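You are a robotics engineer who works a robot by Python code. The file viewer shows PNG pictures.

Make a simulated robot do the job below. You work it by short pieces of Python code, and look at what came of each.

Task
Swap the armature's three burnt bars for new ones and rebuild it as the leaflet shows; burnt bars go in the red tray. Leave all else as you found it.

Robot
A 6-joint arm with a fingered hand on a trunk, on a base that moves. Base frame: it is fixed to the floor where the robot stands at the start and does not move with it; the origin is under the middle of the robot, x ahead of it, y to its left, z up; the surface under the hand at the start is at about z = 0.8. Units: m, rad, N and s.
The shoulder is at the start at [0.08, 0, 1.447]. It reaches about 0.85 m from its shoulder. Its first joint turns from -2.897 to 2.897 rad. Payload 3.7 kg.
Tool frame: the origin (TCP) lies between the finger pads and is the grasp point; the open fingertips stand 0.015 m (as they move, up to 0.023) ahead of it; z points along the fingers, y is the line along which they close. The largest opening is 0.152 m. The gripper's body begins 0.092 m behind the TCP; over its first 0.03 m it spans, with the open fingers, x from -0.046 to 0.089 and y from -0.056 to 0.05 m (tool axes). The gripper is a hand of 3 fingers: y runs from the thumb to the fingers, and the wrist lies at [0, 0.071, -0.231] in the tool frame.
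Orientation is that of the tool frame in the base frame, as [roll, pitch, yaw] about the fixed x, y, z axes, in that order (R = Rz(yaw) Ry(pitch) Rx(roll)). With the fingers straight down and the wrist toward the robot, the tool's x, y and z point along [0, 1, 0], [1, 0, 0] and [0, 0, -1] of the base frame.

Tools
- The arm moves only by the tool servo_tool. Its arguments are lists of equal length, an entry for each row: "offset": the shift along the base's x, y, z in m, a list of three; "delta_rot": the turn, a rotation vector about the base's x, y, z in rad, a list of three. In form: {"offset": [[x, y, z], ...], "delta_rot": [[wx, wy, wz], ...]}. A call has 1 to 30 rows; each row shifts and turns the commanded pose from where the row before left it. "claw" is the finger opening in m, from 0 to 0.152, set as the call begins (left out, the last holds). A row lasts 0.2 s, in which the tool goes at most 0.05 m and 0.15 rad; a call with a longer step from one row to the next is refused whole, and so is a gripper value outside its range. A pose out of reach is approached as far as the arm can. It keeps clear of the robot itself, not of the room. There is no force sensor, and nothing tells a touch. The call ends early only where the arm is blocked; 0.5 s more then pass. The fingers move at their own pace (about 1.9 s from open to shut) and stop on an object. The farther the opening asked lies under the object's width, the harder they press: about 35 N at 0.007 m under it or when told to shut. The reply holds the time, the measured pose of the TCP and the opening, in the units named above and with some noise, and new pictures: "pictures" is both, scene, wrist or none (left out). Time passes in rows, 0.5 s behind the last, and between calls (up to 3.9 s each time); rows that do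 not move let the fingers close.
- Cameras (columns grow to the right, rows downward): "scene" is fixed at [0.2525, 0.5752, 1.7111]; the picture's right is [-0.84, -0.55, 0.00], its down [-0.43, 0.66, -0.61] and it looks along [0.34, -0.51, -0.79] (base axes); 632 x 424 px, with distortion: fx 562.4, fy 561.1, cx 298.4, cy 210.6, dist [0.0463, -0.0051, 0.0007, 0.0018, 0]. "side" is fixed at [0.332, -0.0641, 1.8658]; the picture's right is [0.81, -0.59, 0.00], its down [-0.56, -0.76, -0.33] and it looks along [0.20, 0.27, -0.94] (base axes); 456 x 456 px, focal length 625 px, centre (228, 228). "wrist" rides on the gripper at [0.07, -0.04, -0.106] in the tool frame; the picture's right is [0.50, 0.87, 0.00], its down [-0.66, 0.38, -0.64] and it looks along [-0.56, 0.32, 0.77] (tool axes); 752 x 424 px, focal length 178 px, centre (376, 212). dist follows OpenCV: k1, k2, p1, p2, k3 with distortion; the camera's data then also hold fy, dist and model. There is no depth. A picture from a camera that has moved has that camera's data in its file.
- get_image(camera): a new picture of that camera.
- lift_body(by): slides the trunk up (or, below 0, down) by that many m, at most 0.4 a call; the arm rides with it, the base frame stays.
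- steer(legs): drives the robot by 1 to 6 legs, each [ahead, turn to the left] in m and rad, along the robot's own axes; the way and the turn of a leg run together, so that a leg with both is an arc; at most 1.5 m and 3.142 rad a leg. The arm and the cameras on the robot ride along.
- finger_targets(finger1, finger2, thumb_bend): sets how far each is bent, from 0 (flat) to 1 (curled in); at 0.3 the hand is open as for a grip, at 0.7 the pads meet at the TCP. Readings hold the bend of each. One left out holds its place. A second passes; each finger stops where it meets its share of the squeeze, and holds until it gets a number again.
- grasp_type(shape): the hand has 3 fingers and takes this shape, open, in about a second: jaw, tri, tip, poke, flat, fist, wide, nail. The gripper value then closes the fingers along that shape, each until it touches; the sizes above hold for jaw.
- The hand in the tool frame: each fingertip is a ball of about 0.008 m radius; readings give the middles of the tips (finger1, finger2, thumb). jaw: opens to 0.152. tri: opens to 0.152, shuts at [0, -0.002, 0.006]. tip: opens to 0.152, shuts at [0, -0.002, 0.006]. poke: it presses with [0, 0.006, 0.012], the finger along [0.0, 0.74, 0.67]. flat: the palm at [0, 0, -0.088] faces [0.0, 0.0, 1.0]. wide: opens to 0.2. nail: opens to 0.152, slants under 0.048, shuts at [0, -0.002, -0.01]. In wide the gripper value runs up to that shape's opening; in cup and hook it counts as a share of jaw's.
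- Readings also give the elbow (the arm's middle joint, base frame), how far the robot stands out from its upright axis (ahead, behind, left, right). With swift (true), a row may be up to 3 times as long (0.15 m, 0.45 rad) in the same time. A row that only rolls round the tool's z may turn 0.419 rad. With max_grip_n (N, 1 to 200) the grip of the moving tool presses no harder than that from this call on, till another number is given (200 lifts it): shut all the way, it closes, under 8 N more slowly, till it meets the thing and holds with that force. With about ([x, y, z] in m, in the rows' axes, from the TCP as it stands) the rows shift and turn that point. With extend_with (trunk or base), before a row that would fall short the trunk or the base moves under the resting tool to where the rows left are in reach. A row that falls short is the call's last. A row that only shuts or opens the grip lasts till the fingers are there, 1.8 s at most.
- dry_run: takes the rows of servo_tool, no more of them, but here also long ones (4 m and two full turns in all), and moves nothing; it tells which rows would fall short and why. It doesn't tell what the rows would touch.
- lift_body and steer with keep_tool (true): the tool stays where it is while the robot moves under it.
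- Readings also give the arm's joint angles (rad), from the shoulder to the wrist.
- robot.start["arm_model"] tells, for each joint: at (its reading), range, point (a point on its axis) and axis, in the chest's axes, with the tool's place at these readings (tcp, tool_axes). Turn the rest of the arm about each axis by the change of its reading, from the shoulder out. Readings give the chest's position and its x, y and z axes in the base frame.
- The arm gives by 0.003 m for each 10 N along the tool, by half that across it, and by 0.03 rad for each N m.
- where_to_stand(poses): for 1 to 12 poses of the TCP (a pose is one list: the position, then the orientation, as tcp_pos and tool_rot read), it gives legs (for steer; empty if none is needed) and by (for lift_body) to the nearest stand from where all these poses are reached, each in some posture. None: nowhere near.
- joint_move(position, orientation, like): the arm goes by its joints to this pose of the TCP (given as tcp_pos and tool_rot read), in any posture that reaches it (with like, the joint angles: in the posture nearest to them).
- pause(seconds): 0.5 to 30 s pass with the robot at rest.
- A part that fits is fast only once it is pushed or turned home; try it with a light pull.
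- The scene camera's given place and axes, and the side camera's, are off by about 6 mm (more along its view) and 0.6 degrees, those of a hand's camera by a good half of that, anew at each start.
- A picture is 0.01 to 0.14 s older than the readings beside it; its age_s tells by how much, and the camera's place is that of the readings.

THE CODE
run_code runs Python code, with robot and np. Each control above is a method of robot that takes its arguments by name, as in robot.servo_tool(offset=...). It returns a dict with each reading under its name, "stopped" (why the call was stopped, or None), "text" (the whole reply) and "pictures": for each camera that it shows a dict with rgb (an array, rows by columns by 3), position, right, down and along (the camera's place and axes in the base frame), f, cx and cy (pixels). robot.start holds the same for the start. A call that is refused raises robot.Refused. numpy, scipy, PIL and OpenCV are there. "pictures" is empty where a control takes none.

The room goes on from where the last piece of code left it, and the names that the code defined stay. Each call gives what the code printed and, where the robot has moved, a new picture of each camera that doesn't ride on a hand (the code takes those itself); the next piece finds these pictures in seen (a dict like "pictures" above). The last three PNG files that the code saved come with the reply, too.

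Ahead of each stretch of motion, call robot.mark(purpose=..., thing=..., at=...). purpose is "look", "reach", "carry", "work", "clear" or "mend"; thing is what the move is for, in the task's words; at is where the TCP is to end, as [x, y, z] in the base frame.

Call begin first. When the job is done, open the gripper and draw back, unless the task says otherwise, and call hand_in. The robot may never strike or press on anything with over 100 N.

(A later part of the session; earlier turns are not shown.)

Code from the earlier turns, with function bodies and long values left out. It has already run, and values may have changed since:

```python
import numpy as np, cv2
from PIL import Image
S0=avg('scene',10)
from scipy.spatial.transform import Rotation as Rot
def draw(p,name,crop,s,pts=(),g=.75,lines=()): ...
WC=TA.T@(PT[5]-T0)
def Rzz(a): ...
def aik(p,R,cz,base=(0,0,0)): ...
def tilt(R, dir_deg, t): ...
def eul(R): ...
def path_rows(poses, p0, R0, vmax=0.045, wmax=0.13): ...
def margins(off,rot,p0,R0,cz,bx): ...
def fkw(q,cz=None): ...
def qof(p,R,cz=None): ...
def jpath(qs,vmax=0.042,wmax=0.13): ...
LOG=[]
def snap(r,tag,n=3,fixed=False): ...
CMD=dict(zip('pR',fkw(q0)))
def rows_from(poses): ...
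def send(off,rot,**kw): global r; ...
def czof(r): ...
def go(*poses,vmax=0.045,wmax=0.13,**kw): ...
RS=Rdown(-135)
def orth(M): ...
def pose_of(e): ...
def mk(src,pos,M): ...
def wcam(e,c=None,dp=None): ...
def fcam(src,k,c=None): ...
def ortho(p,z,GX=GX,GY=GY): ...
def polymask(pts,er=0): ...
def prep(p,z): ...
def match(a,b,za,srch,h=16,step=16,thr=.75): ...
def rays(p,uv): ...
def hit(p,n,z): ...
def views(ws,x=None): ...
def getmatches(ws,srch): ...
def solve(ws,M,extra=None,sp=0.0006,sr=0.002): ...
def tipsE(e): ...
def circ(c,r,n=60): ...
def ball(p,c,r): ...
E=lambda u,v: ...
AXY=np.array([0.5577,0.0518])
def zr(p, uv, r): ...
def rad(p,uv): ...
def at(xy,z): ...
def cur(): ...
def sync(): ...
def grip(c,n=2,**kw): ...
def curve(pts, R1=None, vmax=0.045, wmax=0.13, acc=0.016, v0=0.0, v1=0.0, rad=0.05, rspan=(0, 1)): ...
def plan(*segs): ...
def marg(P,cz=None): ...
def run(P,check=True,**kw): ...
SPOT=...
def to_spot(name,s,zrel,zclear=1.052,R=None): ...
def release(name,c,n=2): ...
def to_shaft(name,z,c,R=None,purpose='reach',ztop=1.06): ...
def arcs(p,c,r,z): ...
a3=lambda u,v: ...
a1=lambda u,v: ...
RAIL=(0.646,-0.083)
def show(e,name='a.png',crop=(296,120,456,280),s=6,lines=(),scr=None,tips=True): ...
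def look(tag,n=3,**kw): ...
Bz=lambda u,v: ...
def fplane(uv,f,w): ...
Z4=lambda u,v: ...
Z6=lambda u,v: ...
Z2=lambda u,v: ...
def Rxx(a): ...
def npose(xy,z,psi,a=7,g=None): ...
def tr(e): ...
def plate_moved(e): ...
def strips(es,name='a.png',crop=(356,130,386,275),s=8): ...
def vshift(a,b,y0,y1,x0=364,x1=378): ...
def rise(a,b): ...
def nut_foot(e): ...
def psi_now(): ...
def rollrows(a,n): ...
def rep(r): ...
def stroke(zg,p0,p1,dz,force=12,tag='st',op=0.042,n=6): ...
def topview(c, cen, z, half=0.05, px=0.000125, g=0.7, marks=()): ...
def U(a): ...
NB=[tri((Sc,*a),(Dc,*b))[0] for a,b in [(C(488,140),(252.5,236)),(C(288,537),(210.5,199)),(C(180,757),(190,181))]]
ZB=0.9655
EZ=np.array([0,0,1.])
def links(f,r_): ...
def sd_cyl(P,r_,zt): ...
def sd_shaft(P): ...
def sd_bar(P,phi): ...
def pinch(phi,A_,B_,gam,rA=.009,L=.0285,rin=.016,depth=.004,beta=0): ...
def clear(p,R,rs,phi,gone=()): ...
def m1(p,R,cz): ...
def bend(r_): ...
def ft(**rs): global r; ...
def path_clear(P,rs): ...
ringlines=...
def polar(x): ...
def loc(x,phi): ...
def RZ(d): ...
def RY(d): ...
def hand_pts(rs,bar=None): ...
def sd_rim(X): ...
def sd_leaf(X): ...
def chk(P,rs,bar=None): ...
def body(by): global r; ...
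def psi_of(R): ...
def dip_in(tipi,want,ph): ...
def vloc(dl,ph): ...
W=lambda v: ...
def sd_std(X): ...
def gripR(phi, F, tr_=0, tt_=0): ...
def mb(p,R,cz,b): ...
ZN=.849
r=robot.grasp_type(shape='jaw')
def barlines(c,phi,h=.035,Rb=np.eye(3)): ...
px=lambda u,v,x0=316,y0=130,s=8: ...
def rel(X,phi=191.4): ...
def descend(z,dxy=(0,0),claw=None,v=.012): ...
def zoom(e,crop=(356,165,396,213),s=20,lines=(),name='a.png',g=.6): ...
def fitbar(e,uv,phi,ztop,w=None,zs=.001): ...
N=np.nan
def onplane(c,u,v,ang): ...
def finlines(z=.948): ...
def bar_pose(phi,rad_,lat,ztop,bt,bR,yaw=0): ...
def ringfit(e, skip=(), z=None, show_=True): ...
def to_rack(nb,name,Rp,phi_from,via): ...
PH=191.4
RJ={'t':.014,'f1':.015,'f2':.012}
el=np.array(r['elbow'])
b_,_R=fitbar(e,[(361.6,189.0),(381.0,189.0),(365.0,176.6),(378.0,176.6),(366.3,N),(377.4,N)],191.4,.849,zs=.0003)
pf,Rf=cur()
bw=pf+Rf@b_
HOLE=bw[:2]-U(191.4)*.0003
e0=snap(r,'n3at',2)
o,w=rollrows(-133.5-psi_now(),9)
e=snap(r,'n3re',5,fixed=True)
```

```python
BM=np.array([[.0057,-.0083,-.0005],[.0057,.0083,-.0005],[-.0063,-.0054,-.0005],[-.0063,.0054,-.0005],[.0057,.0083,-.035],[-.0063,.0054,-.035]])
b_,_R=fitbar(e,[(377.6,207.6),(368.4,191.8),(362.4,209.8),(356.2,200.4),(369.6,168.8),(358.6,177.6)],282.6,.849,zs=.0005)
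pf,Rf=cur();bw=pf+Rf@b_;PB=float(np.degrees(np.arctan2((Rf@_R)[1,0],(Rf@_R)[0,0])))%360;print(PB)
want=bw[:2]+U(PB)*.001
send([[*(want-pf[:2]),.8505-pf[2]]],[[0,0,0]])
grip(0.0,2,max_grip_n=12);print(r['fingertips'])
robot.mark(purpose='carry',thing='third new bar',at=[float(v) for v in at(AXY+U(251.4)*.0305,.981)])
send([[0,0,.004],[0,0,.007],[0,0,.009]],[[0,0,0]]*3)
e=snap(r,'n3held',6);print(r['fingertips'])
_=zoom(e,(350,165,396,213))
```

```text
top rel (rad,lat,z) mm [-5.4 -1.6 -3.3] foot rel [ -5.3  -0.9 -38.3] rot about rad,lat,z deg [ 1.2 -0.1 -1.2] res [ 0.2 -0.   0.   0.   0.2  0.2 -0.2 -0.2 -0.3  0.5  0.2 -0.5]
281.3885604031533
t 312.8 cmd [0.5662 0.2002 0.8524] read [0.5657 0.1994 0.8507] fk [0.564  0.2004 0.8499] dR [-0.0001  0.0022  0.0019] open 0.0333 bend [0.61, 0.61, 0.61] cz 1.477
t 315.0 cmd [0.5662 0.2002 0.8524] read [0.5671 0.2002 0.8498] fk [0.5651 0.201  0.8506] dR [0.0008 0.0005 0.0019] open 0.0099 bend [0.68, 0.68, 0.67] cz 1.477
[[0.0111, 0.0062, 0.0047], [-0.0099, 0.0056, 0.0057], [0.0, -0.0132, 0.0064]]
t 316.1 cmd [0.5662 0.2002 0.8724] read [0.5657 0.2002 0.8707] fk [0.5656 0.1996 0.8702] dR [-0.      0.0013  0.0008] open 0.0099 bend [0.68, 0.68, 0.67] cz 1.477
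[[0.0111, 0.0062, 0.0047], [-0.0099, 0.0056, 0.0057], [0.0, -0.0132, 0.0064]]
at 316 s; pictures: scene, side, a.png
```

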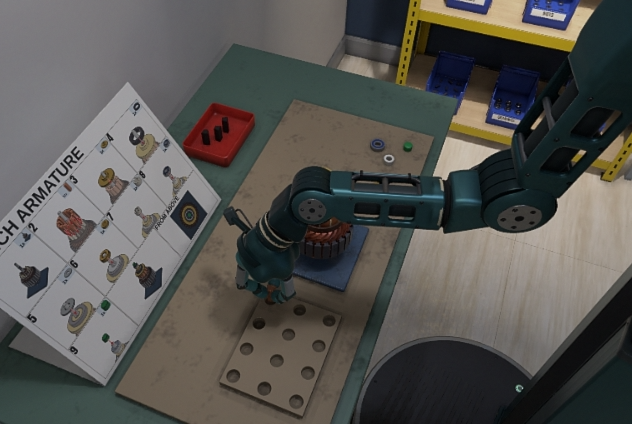

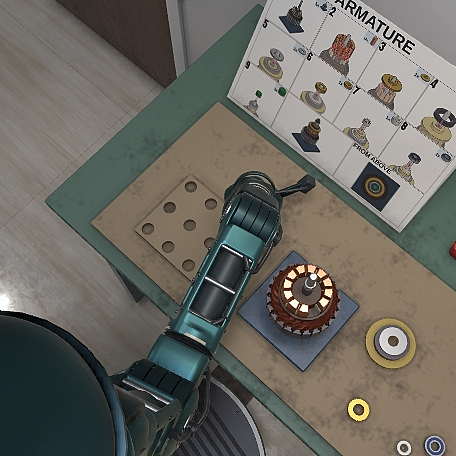

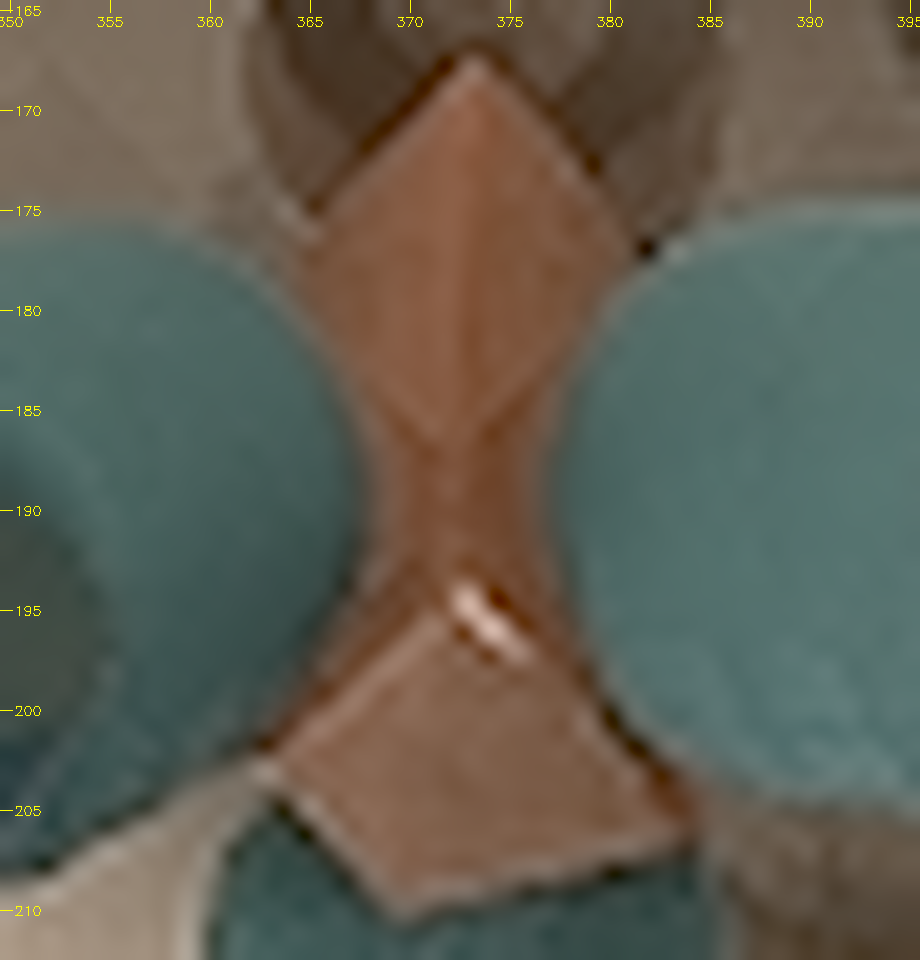

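```python
bt,bR=fitbar(e,[(384.8,206.3),(372.7,191.7),(369.6,210.5),(361.9,202.3),(373.2,166.8),(364.3,176.4)],286.5,cur()[0][2]-.0016)
PH=251.4
for yaw in (0,3,6,9):
    o=[]
    for rr,z in((30,.980),(38,.983),(48,.985)):
        pp,Rh=bar_pose(PH,rr,0,z,bt,bR,yaw);o.append(m1(pp,Rh,1.477))
    print(yaw,round(psi_of(Rh),1),np.round(Rh[:,2],2),o)
```

```text
top rel (rad,lat,z) mm [-0.6 -2.4 -1.1] foot rel [  0.9  -0.2 -36. ] rot about rad,lat,z deg [ 3.4 -2.6  4.3] res [ 0.1  0.  -0.1  0.4  0.4 -0.2 -0.2 -0.6  0.1  0.3 -0.2 -0.1]
0 -172.8 [-0.04  0.06 -1.  ] [(-0.05, 3.0), (-0.02, 3.0), (0.01, 3.0)]
3 -169.8 [-0.04  0.06 -1.  ] [(0.01, 3.0), (0.04, 3.0), (0.07, 2.9)]
6 -166.8 [-0.05  0.06 -1.  ] [(0.07, 2.9), (0.09, 2.9), (0.13, 2.9)]
9 -163.8 [-0.05  0.06 -1.  ] [(0.13, 2.9), (0.15, 2.9), (0.18, 2.8)]
at 316 s; pictures: none, as the robot has not moved
```

```python
def bar_pose(phi,rad_,lat,ztop,bt,bR,yaw=0,lean=0):
    Rh=Rot.from_rotvec(np.radians(lean)*np.r_[U(phi+90),0]).as_matrix()@Rzz(np.radians(phi+yaw))@bR.T
    return at(AXY+U(phi)*rad_/1e3+U(phi+90)*lat/1e3,ztop)-Rh@bt,Rh
YW,LN=4.5,1.5
pp,Rh=bar_pose(PH,47.5,0,.9835,bt,bR,YW,LN);pp=pp+[0.001,0,.002]
pin,_=bar_pose(PH,30.5,0,.9800,bt,bR,YW,LN);pin=pin+[0.001,0,.002];print(m1(pin,Rh,1.477))
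c0=CMD['p'].copy()
P=plan(dict(pts=[at(c0+[-.01,0,0],.93),(0.47,.13,.99),(0.47,0.0,.99),pp+vloc((26,-4,2),PH),pp],R1=Rh,rspan=(.55,.97),rad=.04,acc=.012))
m=marg(P);C=chk(P,RJ,(bt,bt-bR[:,2]*.035));print(len(P),m,C[:2],pp,psi_of(Rh))
o,w=rows_from(P+[(pin,Rh)]);print(robot.dry_run(offset=o,delta_rot=w)['text'])
```

```text
(0.05, 2.9)
13 [0.26, 0.23, 0.2, 0.19, 0.21, 0.29, 0.25, 0.24, 0.25, 0.31, 0.24, 0.13, 0.11] [[72 78 74 56 50 53 50 32 21 26 40 31 24]
 [52 51 45 36 45 51 44 36 36 30 22  7  0]] [0.5456 0.0053 0.9864] -168.23417273876728
every row is in reach
fingertips at the last pose, as now bent (base frame): [[0.547, 0.01, 0.975], [0.543, 0.031, 0.976], [0.563, 0.025, 0.975]]
at 316 s; pictures: scene, side
```

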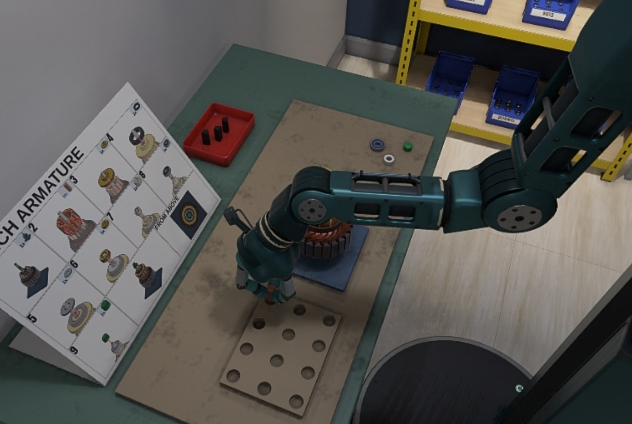

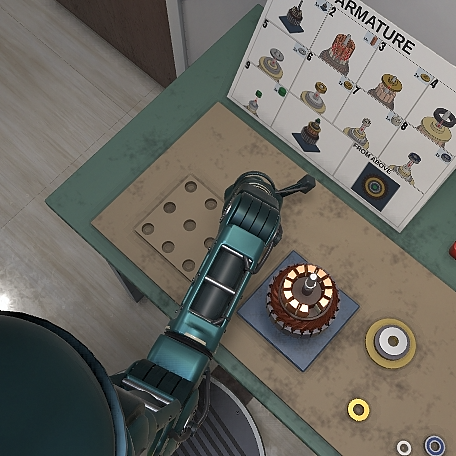

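```python
run(P)
e=snap(r,'n3out',4,fixed=True)
pf,Rf=cur();BL=barlines(pf+Rf@bt,0,Rb=Rf@bR)
show(e,'a.png',crop=(306,130,406,240),s=8,lines=ringlines(ZB)+BL+finlines(.9515)[3:],scr=(300,150,370,225))
print(loc(pf+Rf@bt,PH),loc(pf+Rf@(bt-bR[:,2]*.035),PH),r['fingertips'],[loc(x,PH) for x in tipsE(e)],r['joint angles'])
d2,d3=ringfit(e,skip=(251.4,221.4,191.4));print(loc(at(AXY,ZB)+d2,PH),loc(at(AXY,ZB)+d3,PH))
```

```text
t 319.2 cmd [0.5456 0.0053 0.9864] read [0.5463 0.0066 0.9846] fk [0.545  0.0063 0.9846] dR [-0.0007 -0.0044  0.0052] open 0.0099 bend [0.68, 0.68, 0.67] cz 1.477
[46.4  0.1 18.2] [ 45.5   0.2 -16.8] [[0.0111, 0.0062, 0.0047], [-0.0099, 0.0056, 0.0057], [0.0, -0.0132, 0.0064]] [array([59.5,  2.5, 13.5]), array([41.1, -7.7, 14.4]), array([39.9, 13.5, 12.5])] [0.115, -0.119, 0.0, 2.135, 0.276, -1.382, 2.887]
hand true - FK, mm: z fixed [ 0.93 -3.52] 0.18  z free [ 0.26 -1.6  -1.97] 0.187
[3. 2. 0.] [ 1.4  0.8 -2. ]
at 319 s; pictures: scene, side, a.png
```

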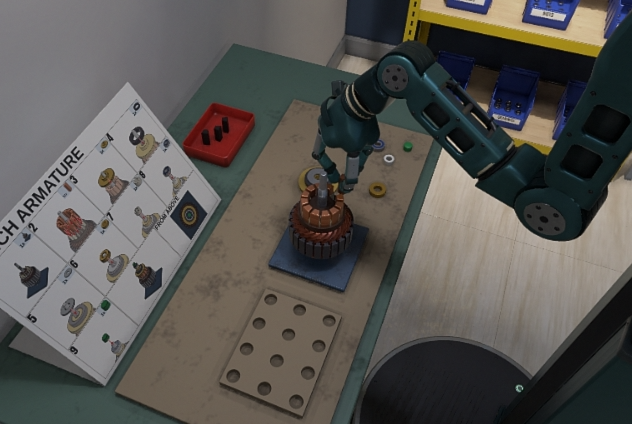

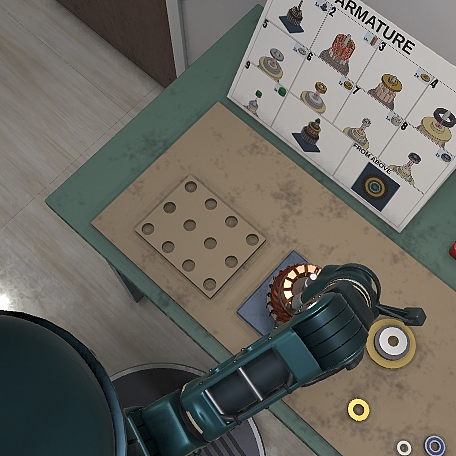

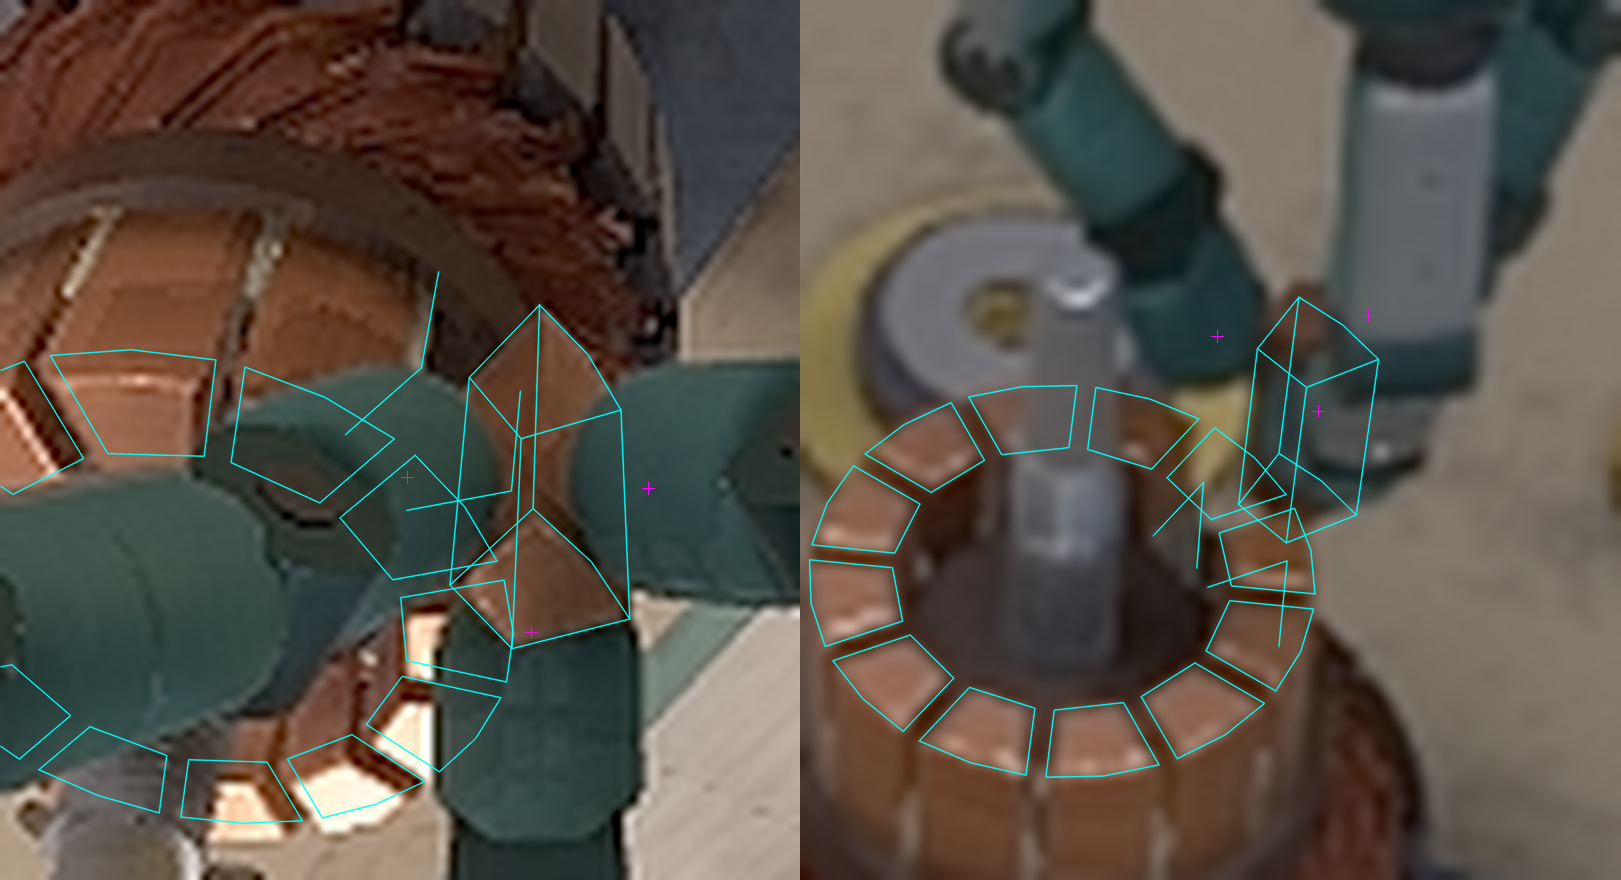

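```python
ims=[]
for dd in ((1.4,.8,-2.0),(1.0,1.8,-1.0)):
    e['dp']=np.r_[vloc(dd,PH),0,0,0]
    ims.append(draw(wcam(e),None,(270,135,382,255),8,[],lines=ringlines(ZB)+[circ(at(AXY,1.031),.006),circ(at(AXY,.9955),.0078),circ(at(AXY,.936),.042)]+[np.array([at(AXY+U(a)*.024,.9515),at(AXY+U(a)*.037,.9515),at(AXY+U(a)*.037,.936)]) for a in 266.4+30*np.arange(4)]))
del e['dp']
Image.fromarray(np.hstack(ims)).save('a.png')
```

```text
at 319 s; pictures: a.png
```

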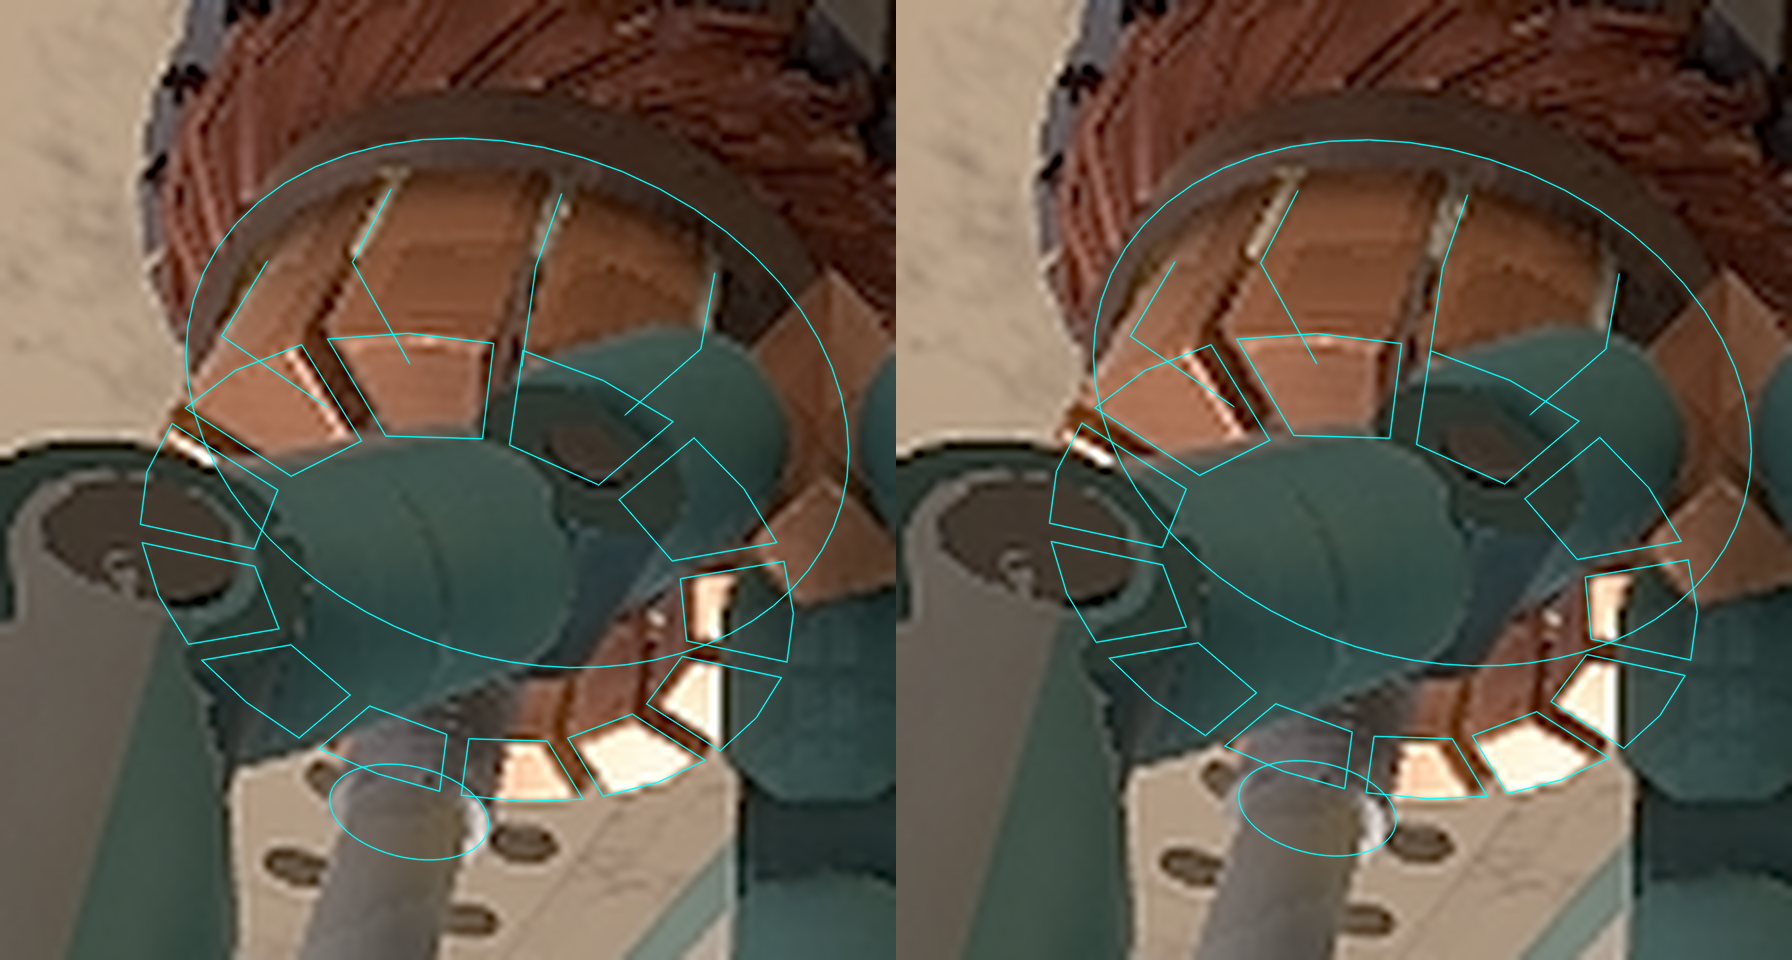

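```python
pf,Rf=cur();corr=np.array([1.4,.8,-2.0]);now=loc(pf+Rf@bt,PH)+corr
d=vloc(np.array([30.6,0,now[2]-.8])-now,PH);c0=CMD['p'].copy()
run(plan(dict(pts=[c0+d*np.array([.25,.25,1]),c0+d],vmax=.005,acc=.0025,rad=.003)))
e=snap(r,'n3in',4,fixed=True);e['dp']=np.r_[vloc(corr,PH),0,0,0]
pf,Rf=cur();BL=barlines(pf+e['dp'][:3]+Rf@bt,0,Rb=Rf@bR)
show(e,'a.png',crop=(316,130,416,240),s=8,lines=ringlines(ZB)+BL+finlines(.9515)[3:],scr=(300,150,370,225))
print(loc(pf+Rf@bt,PH)+corr,r['fingertips'],pf-CMD['p'],[loc(x,PH) for x in tipsE(e)],r['joint angles'])
```

```text
t 320.7 cmd [0.5503 0.0219 0.9856] read [0.5515 0.0217 0.9836] fk [0.5492 0.0216 0.9835] dR [-0.0015 -0.0046  0.0037] open 0.0098 bend [0.68, 0.68, 0.67] cz 1.477
[32.  -0.1 15.1] [[0.0111, 0.0062, 0.0047], [-0.0099, 0.0056, 0.0057], [0.0, -0.0132, 0.0064]] [-0.0011 -0.0003 -0.0021] [array([45.1,  2.3, 10.4]), array([26.7, -7.8, 11.3]), array([25.6, 13.3,  9.5])] [0.051, -0.112, 0.0, 2.124, 0.236, -1.363, 2.944]
at 321 s; pictures: scene, side, a.png
```

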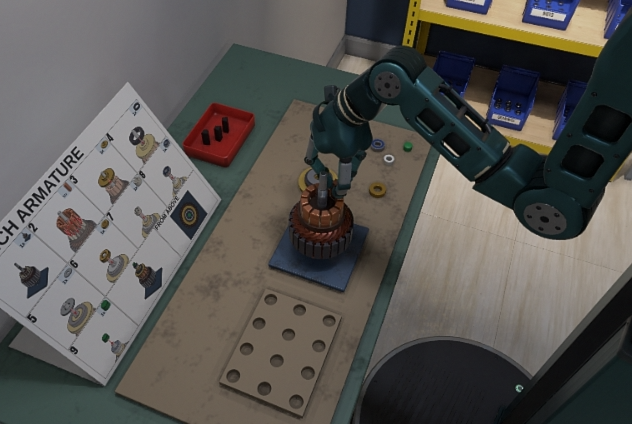

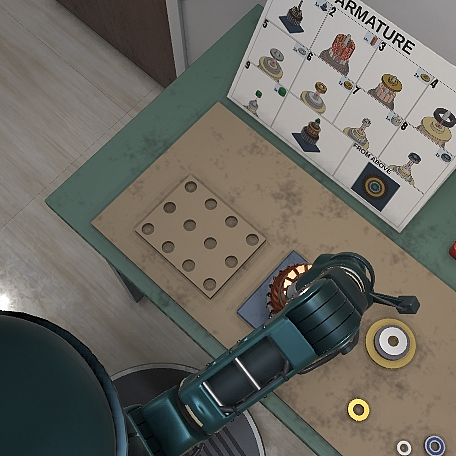

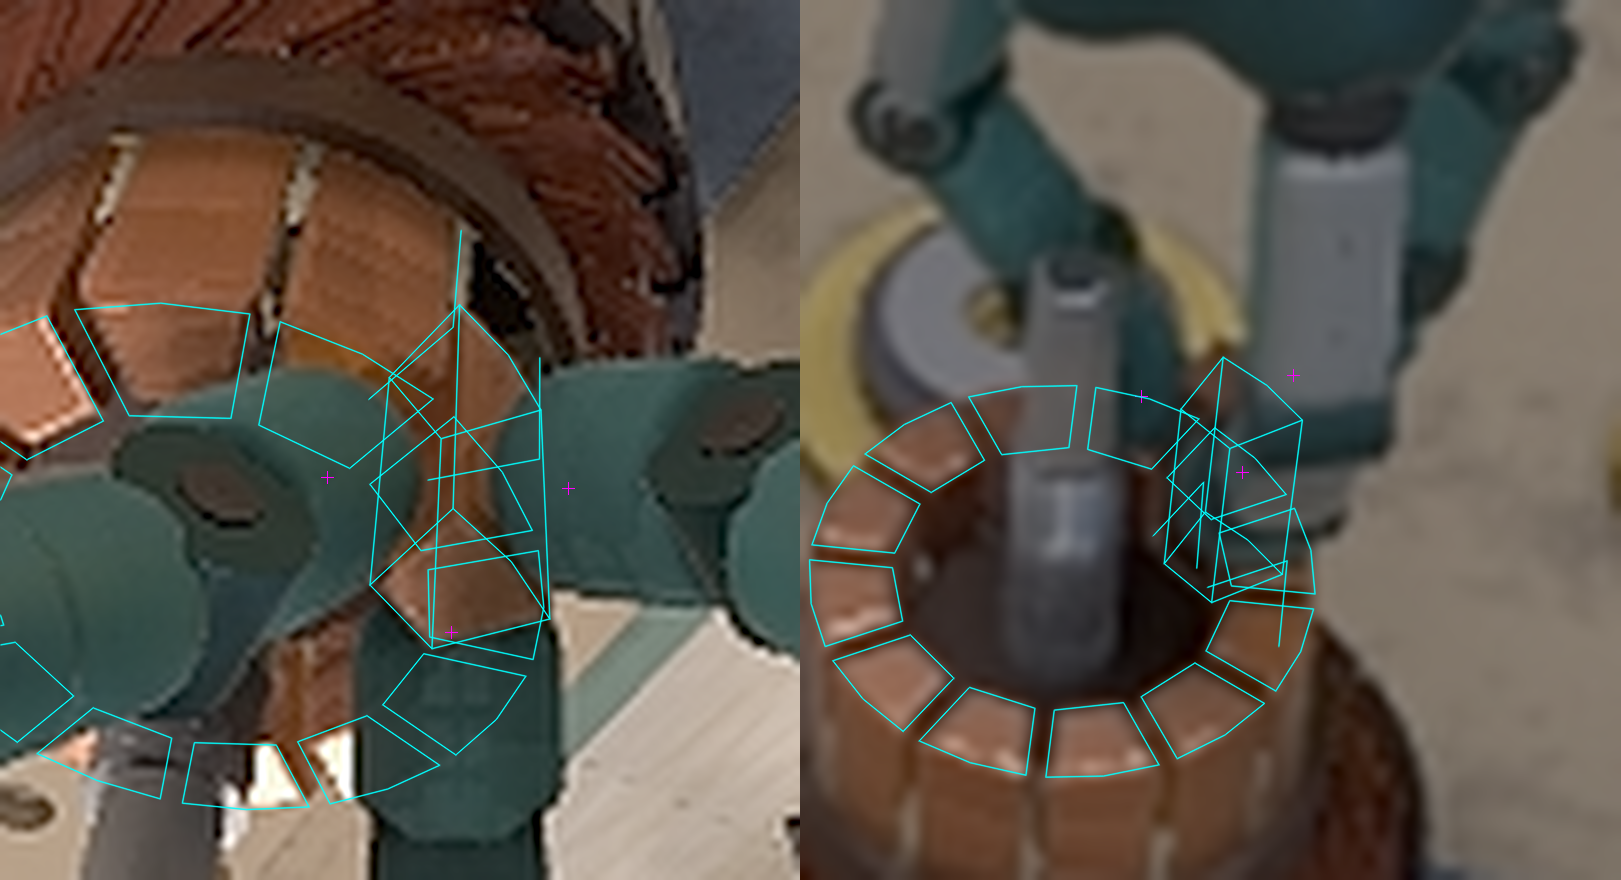

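```python
send([vloc((-1.8,0,-1.0),PH).tolist()],[[0,0,0]])
pf,Rf=cur();print(loc(pf+Rf@bt,PH)+corr)
robot.mark(purpose='clear',thing='third new bar',at=[float(v) for v in CMD['p']+vloc((25,0,12),PH)])
grip(0.024,2)
e=snap(r,'n3rel',4,fixed=True);e['dp']=np.r_[vloc(corr,PH),0,0,0]
show(e,'a.png',crop=(316,130,416,240),s=8,lines=ringlines(ZB),scr=(300,150,370,225))
print(r['fingertips'],[loc(x,PH) for x in tipsE(e)])
```

```text
t 321.4 cmd [0.5508 0.0236 0.9846] read [0.5513 0.0232 0.9833] fk [0.5496 0.0231 0.9834] dR [-0.0015 -0.0032  0.0033] open 0.0099 bend [0.68, 0.68, 0.67] cz 1.477
[30.5 -0.1 15. ]
t 322.7 cmd [0.5508 0.0236 0.9846] read [0.5516 0.0237 0.9841] fk [0.5499 0.0235 0.9833] dR [ 0.0005 -0.0043  0.0038] open 0.0234 bend [0.64, 0.64, 0.64] cz 1.477
[[0.017, 0.0102, 0.0065], [-0.0189, 0.0102, 0.0063], [-0.0001, -0.0201, 0.0054]] [array([50. ,  1.9,  7.9]), array([ 19.2, -16.3,  11.4]), array([20. , 19.4, 10.2])]
at 323 s; pictures: scene, side, a.png
```

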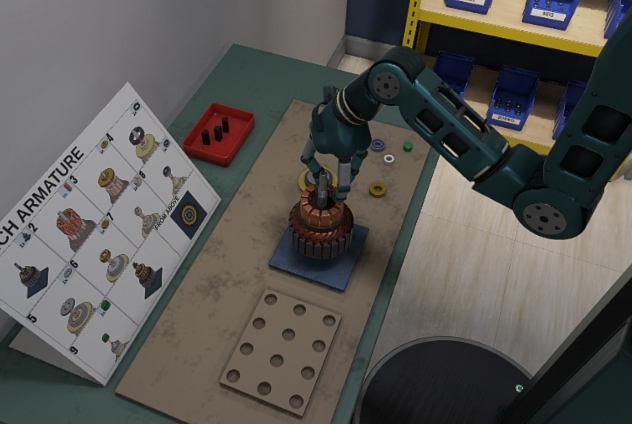

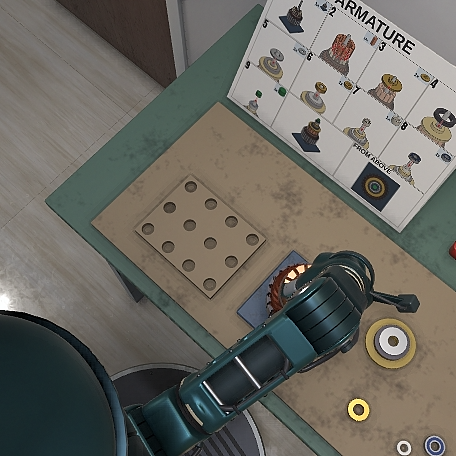

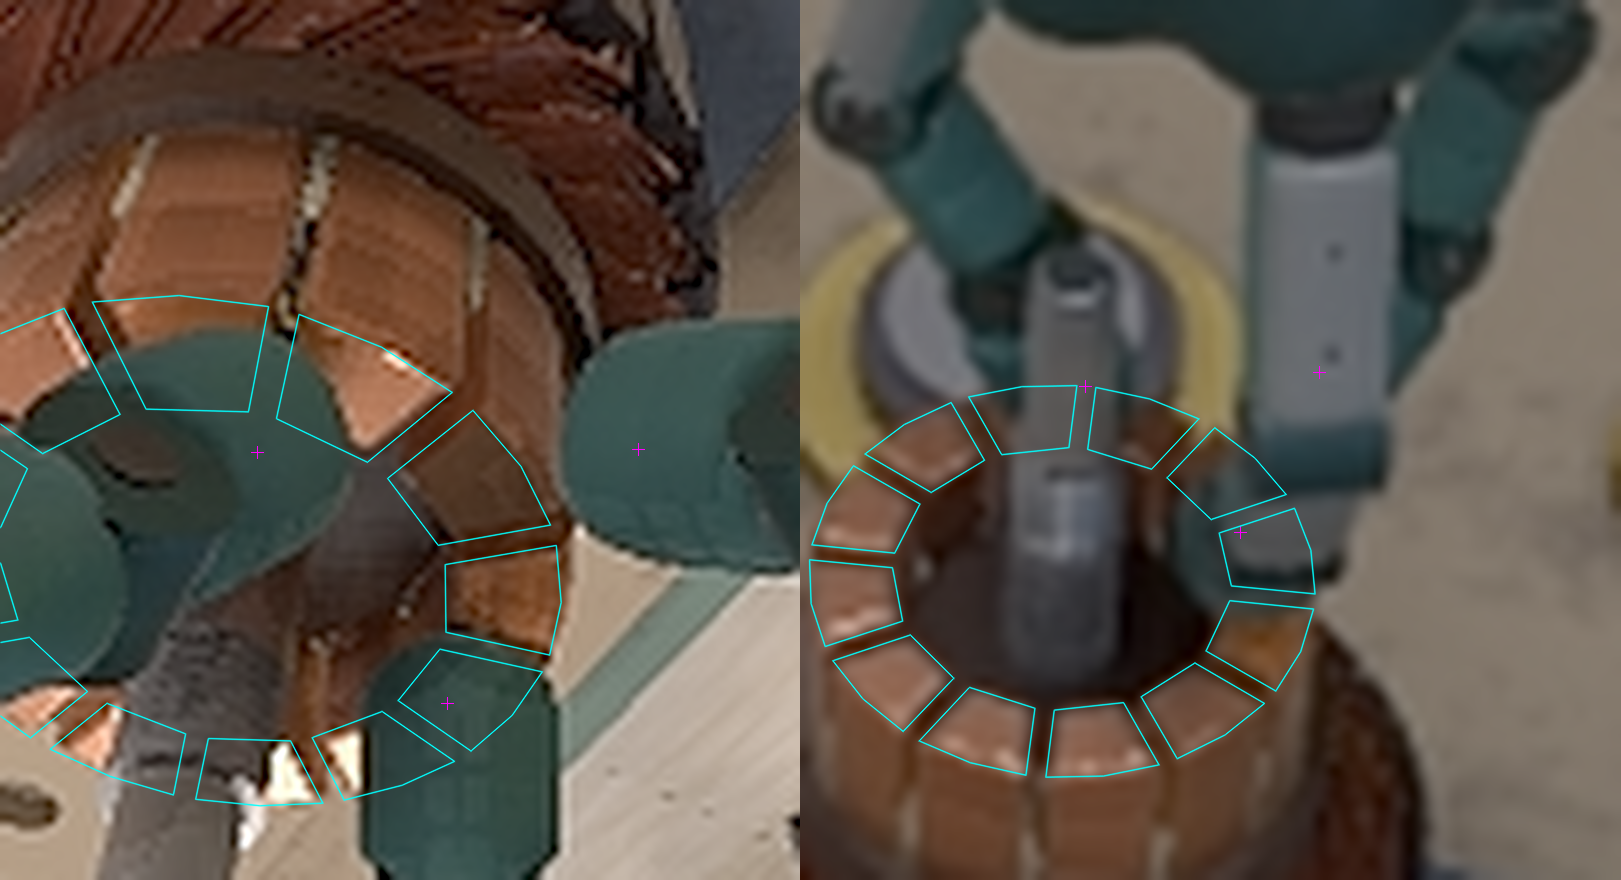

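```python
print(RAIL,SPOT)
DC=np.array([0.6465,-0.0845])
def disclines(c,z0): return [circ(at(c,z0),.042),circ(at(c,z0+.005),.042),circ(at(c,z0+.016),.0286),circ(at(c,z0+.0205),.022),circ(at(c,z0+.0205),.0083)]
eo=[x for x in LOG if x['tag']=='n3re'][0];e2=[x for x in LOG if x['tag']=='b2pre'][0];e3=[x for x in LOG if x['tag']=='b3over'][0]
i1=draw(fcam(eo['d'],'d'),None,(358,310,424,376),9,[],lines=disclines(DC,.819))
i2=draw(fcam(e3['s'],'s'),None,(294,158,344,208),594/50,[],lines=disclines(DC,.819))
i3=draw(wcam(e2),None,(385,135,445,195),9.9,[],lines=disclines(DC,.819))
Image.fromarray(np.hstack([i1,i2[:594],i3[:594]])).save('a.png')
Image.fromarray(S0['rgb'][150:215,285:355]).resize((840,780),Image.LANCZOS).save('b.png')
```

```text
(0.646, -0.083) {'cap': (0.54, -0.28), 'bearing': (0.595, -0.247), 'spacer': (0.555, -0.22), 'collar': (0.505, -0.185), 'dark': (0.615, -0.175), 'yellow': (0.535, -0.1), 'nut': (0.535, -0.135)}
at 323 s; pictures: a.png, b.png
```

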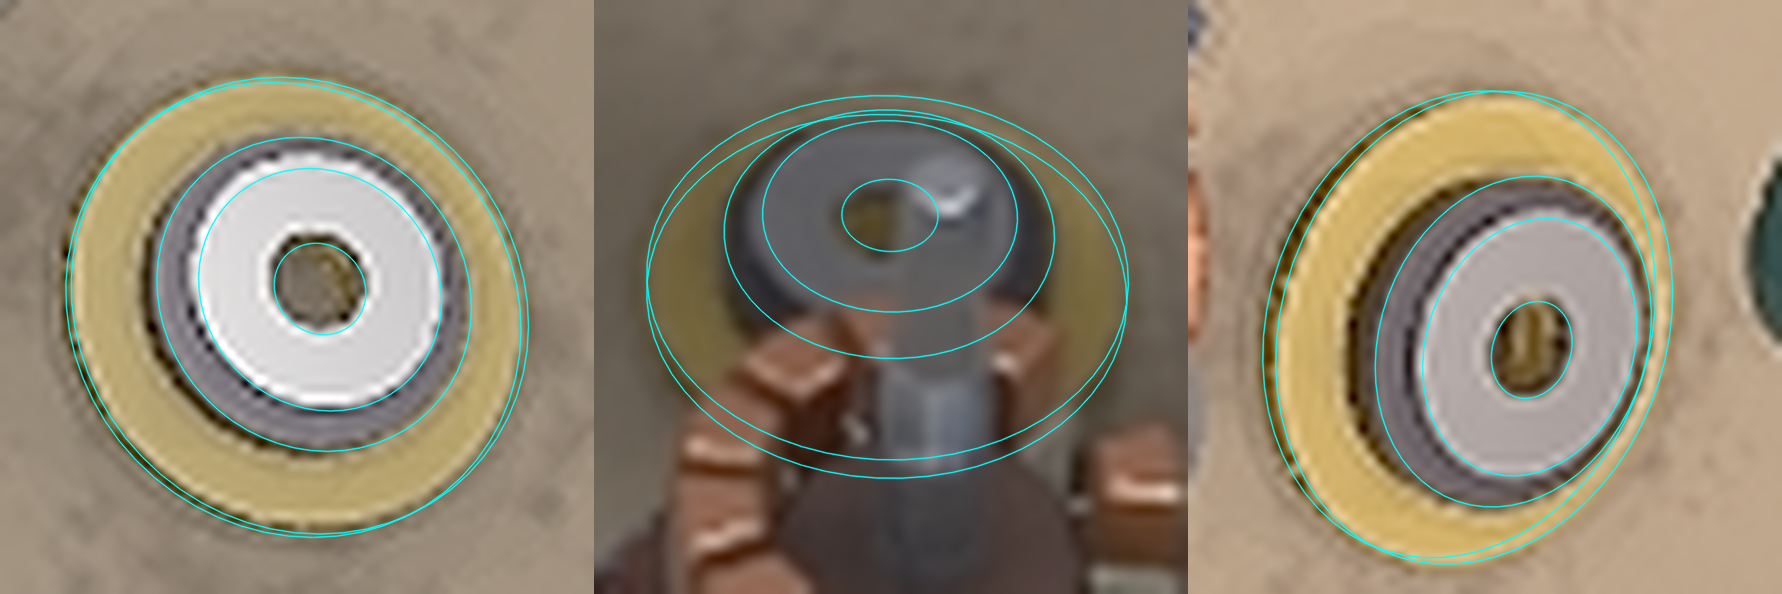

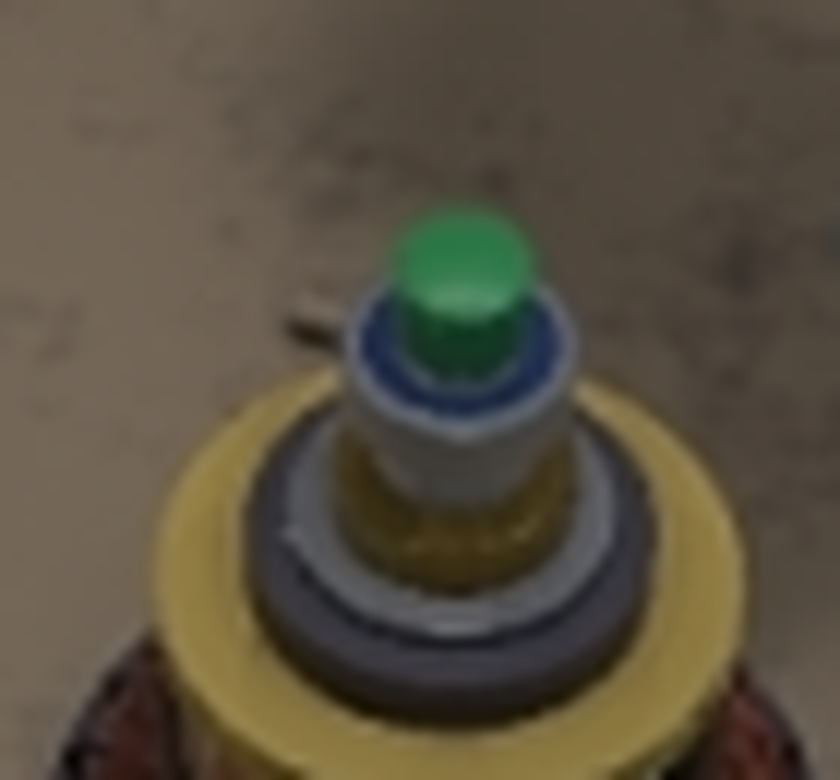

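```python
c0=CMD['p'].copy();RW={'t':.06,'f1':.06,'f2':.06}
P=plan(dict(pts=[c0+vloc((4,0,12),PH),c0+vloc((55,10,16),PH),(0.625,-0.085,0.965),at(DC,.90),at(DC,.865)],R1=RS,rspan=(.15,.8),rad=.04,acc=.012))
m=marg(P);H,Q=hand_pts(RW);cw_=[int(1e3*(sd_cyl(H@R_.T+p_,.063,.93)-Q).min()) for p_,R_ in P];C=chk(P,RW);print(len(P),m,C[:2],cw_)
if min(m)>.03 and C[0].min()>=3 and C[1].min()>=1 and min(cw_)>10:
    robot.mark(purpose='reach',thing='brass disc with dark ring and washer',at=[float(DC[0]),float(DC[1]),.8255])
    run(P,claw=.104)
    e=snap(r,'dpre',4,fixed=True)
    show(e,'a.png',crop=(296,110,446,250),s=6,lines=disclines(DC,.819))
    print(r['fingertips'])
    i1=draw(fcam(e['d'],'d'),None,(262,255,352,345),10,[],lines=ringlines(ZB),g=.6)
    i2=draw(fcam(e['s'],'s'),None,(288,165,363,240),12,[],lines=ringlines(ZB),g=.6)
    Image.fromarray(np.hstack([i1,i2])).save('b.png')
```

```text
10 [0.05, 0.1, 0.26, 0.45, 0.51, 0.54, 0.61, 0.7, 0.76, 0.79] [[ 33  34  46  57  73  91 101 103 103 103]
 [ 17  26  32  34  46  64  72  74  74  74]] [46, 52, 54, 48, 41, 43, 49, 48, 47, 47]
t 325.1 cmd [ 0.6465 -0.0845  0.865 ] read [ 0.6462 -0.0838  0.8623] fk [ 0.6445 -0.0835  0.862 ] dR [0.0011 0.0023 0.    ] open 0.1028 bend [0.43, 0.43, 0.44] cz 1.477
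[[0.0512, 0.029, 0.0072], [-0.0522, 0.0302, 0.0068], [0.0007, -0.0603, 0.0074]]
at 325 s; pictures: scene, side, a.png, b.png
```

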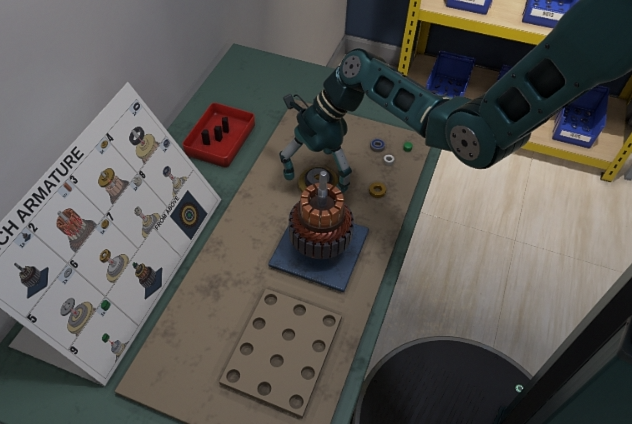

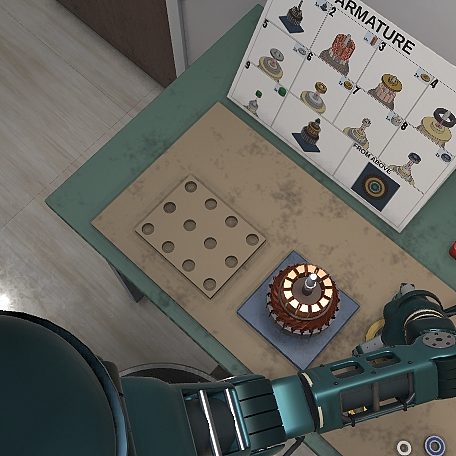

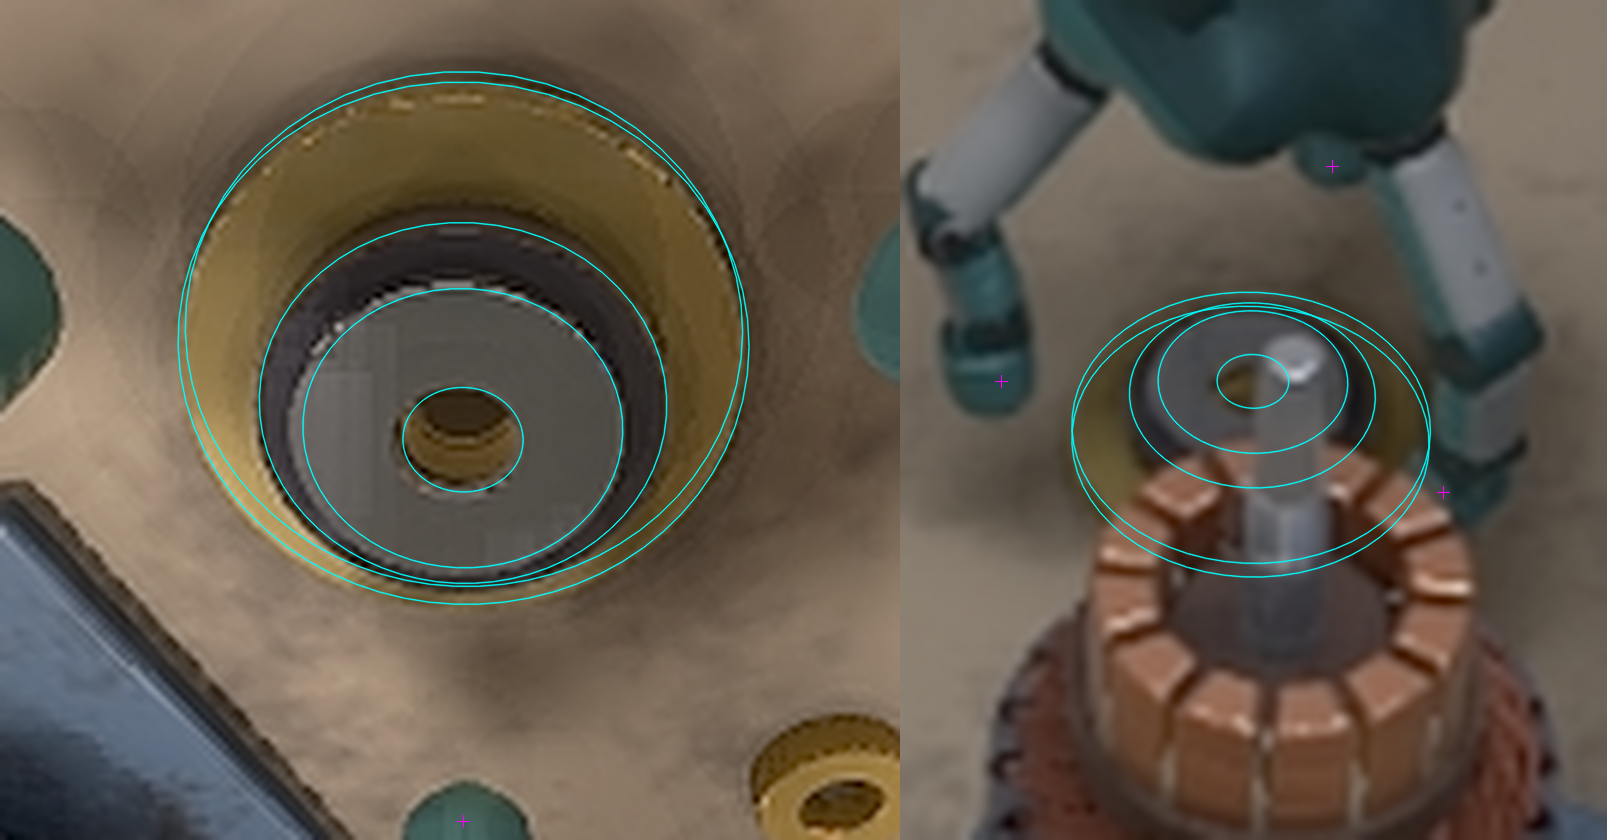

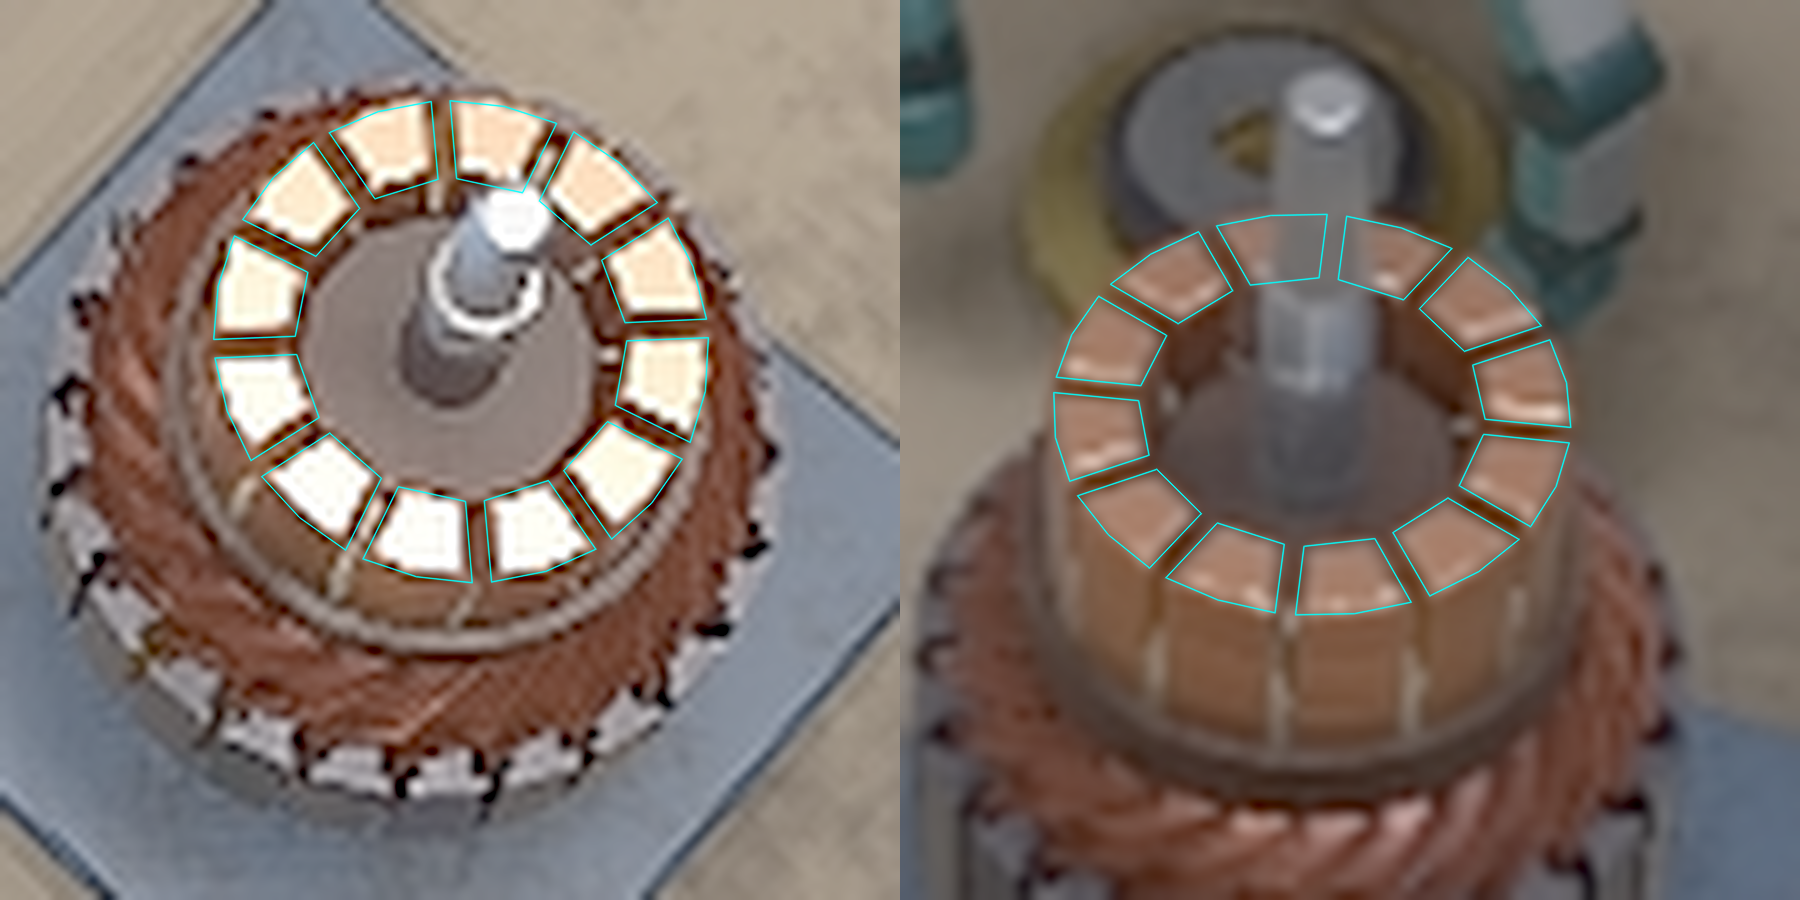

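```python
descend(.8258,np.array([0.6454,-0.0842])-cur()[0][:2],claw=.095,v=.015)
e=snap(r,'dat',4,fixed=True)
show(e,'a.png',crop=(286,110,456,280),s=5.5,lines=disclines(np.array([0.6454,-0.0842]),.819))
print(r['fingertips'],cur()[0]-CMD['p'],tipsE(e))
print([ (x['tag'],round(x['r']['clock'])) for x in LOG if 150<x['r']['clock']<212][-25:])
```

```text
t 326.4 cmd [ 0.6474 -0.0852  0.8288] read [ 0.647  -0.0852  0.8274] fk [ 0.6468 -0.0859  0.8276] dR [-0.0012 -0.0011 -0.0003] open 0.0935 bend [0.46, 0.45, 0.45] cz 1.477
[[0.0468, 0.0275, 0.0062], [-0.0475, 0.0288, 0.0058], [0.0009, -0.0557, 0.006]] [-0.0005 -0.0007 -0.0012] [[ 0.6605 -0.1384  0.8215]
 [ 0.5929 -0.0726  0.8217]
 [ 0.6869 -0.0471  0.8216]]
[('stb', 155), ('sta', 158), ('stb', 160), ('sta', 162), ('stb', 165), ('sta', 167), ('stb', 169), ('sta', 171), ('stb', 174), ('sta', 176), ('stb', 178), ('sta', 181), ('stb', 183), ('nut_up', 184), ('nut_low', 188), ('nut_rel', 190), ('disc_pre2', 194), ('disc_pull3', 197), ('disc_off', 199), ('disc_low', 203), ('disc_rel', 204), ('ft1', 208), ('b1_pre', 210), ('b1pre2', 210), ('b1in', 211)]
at 326 s; pictures: scene, side, a.png
```

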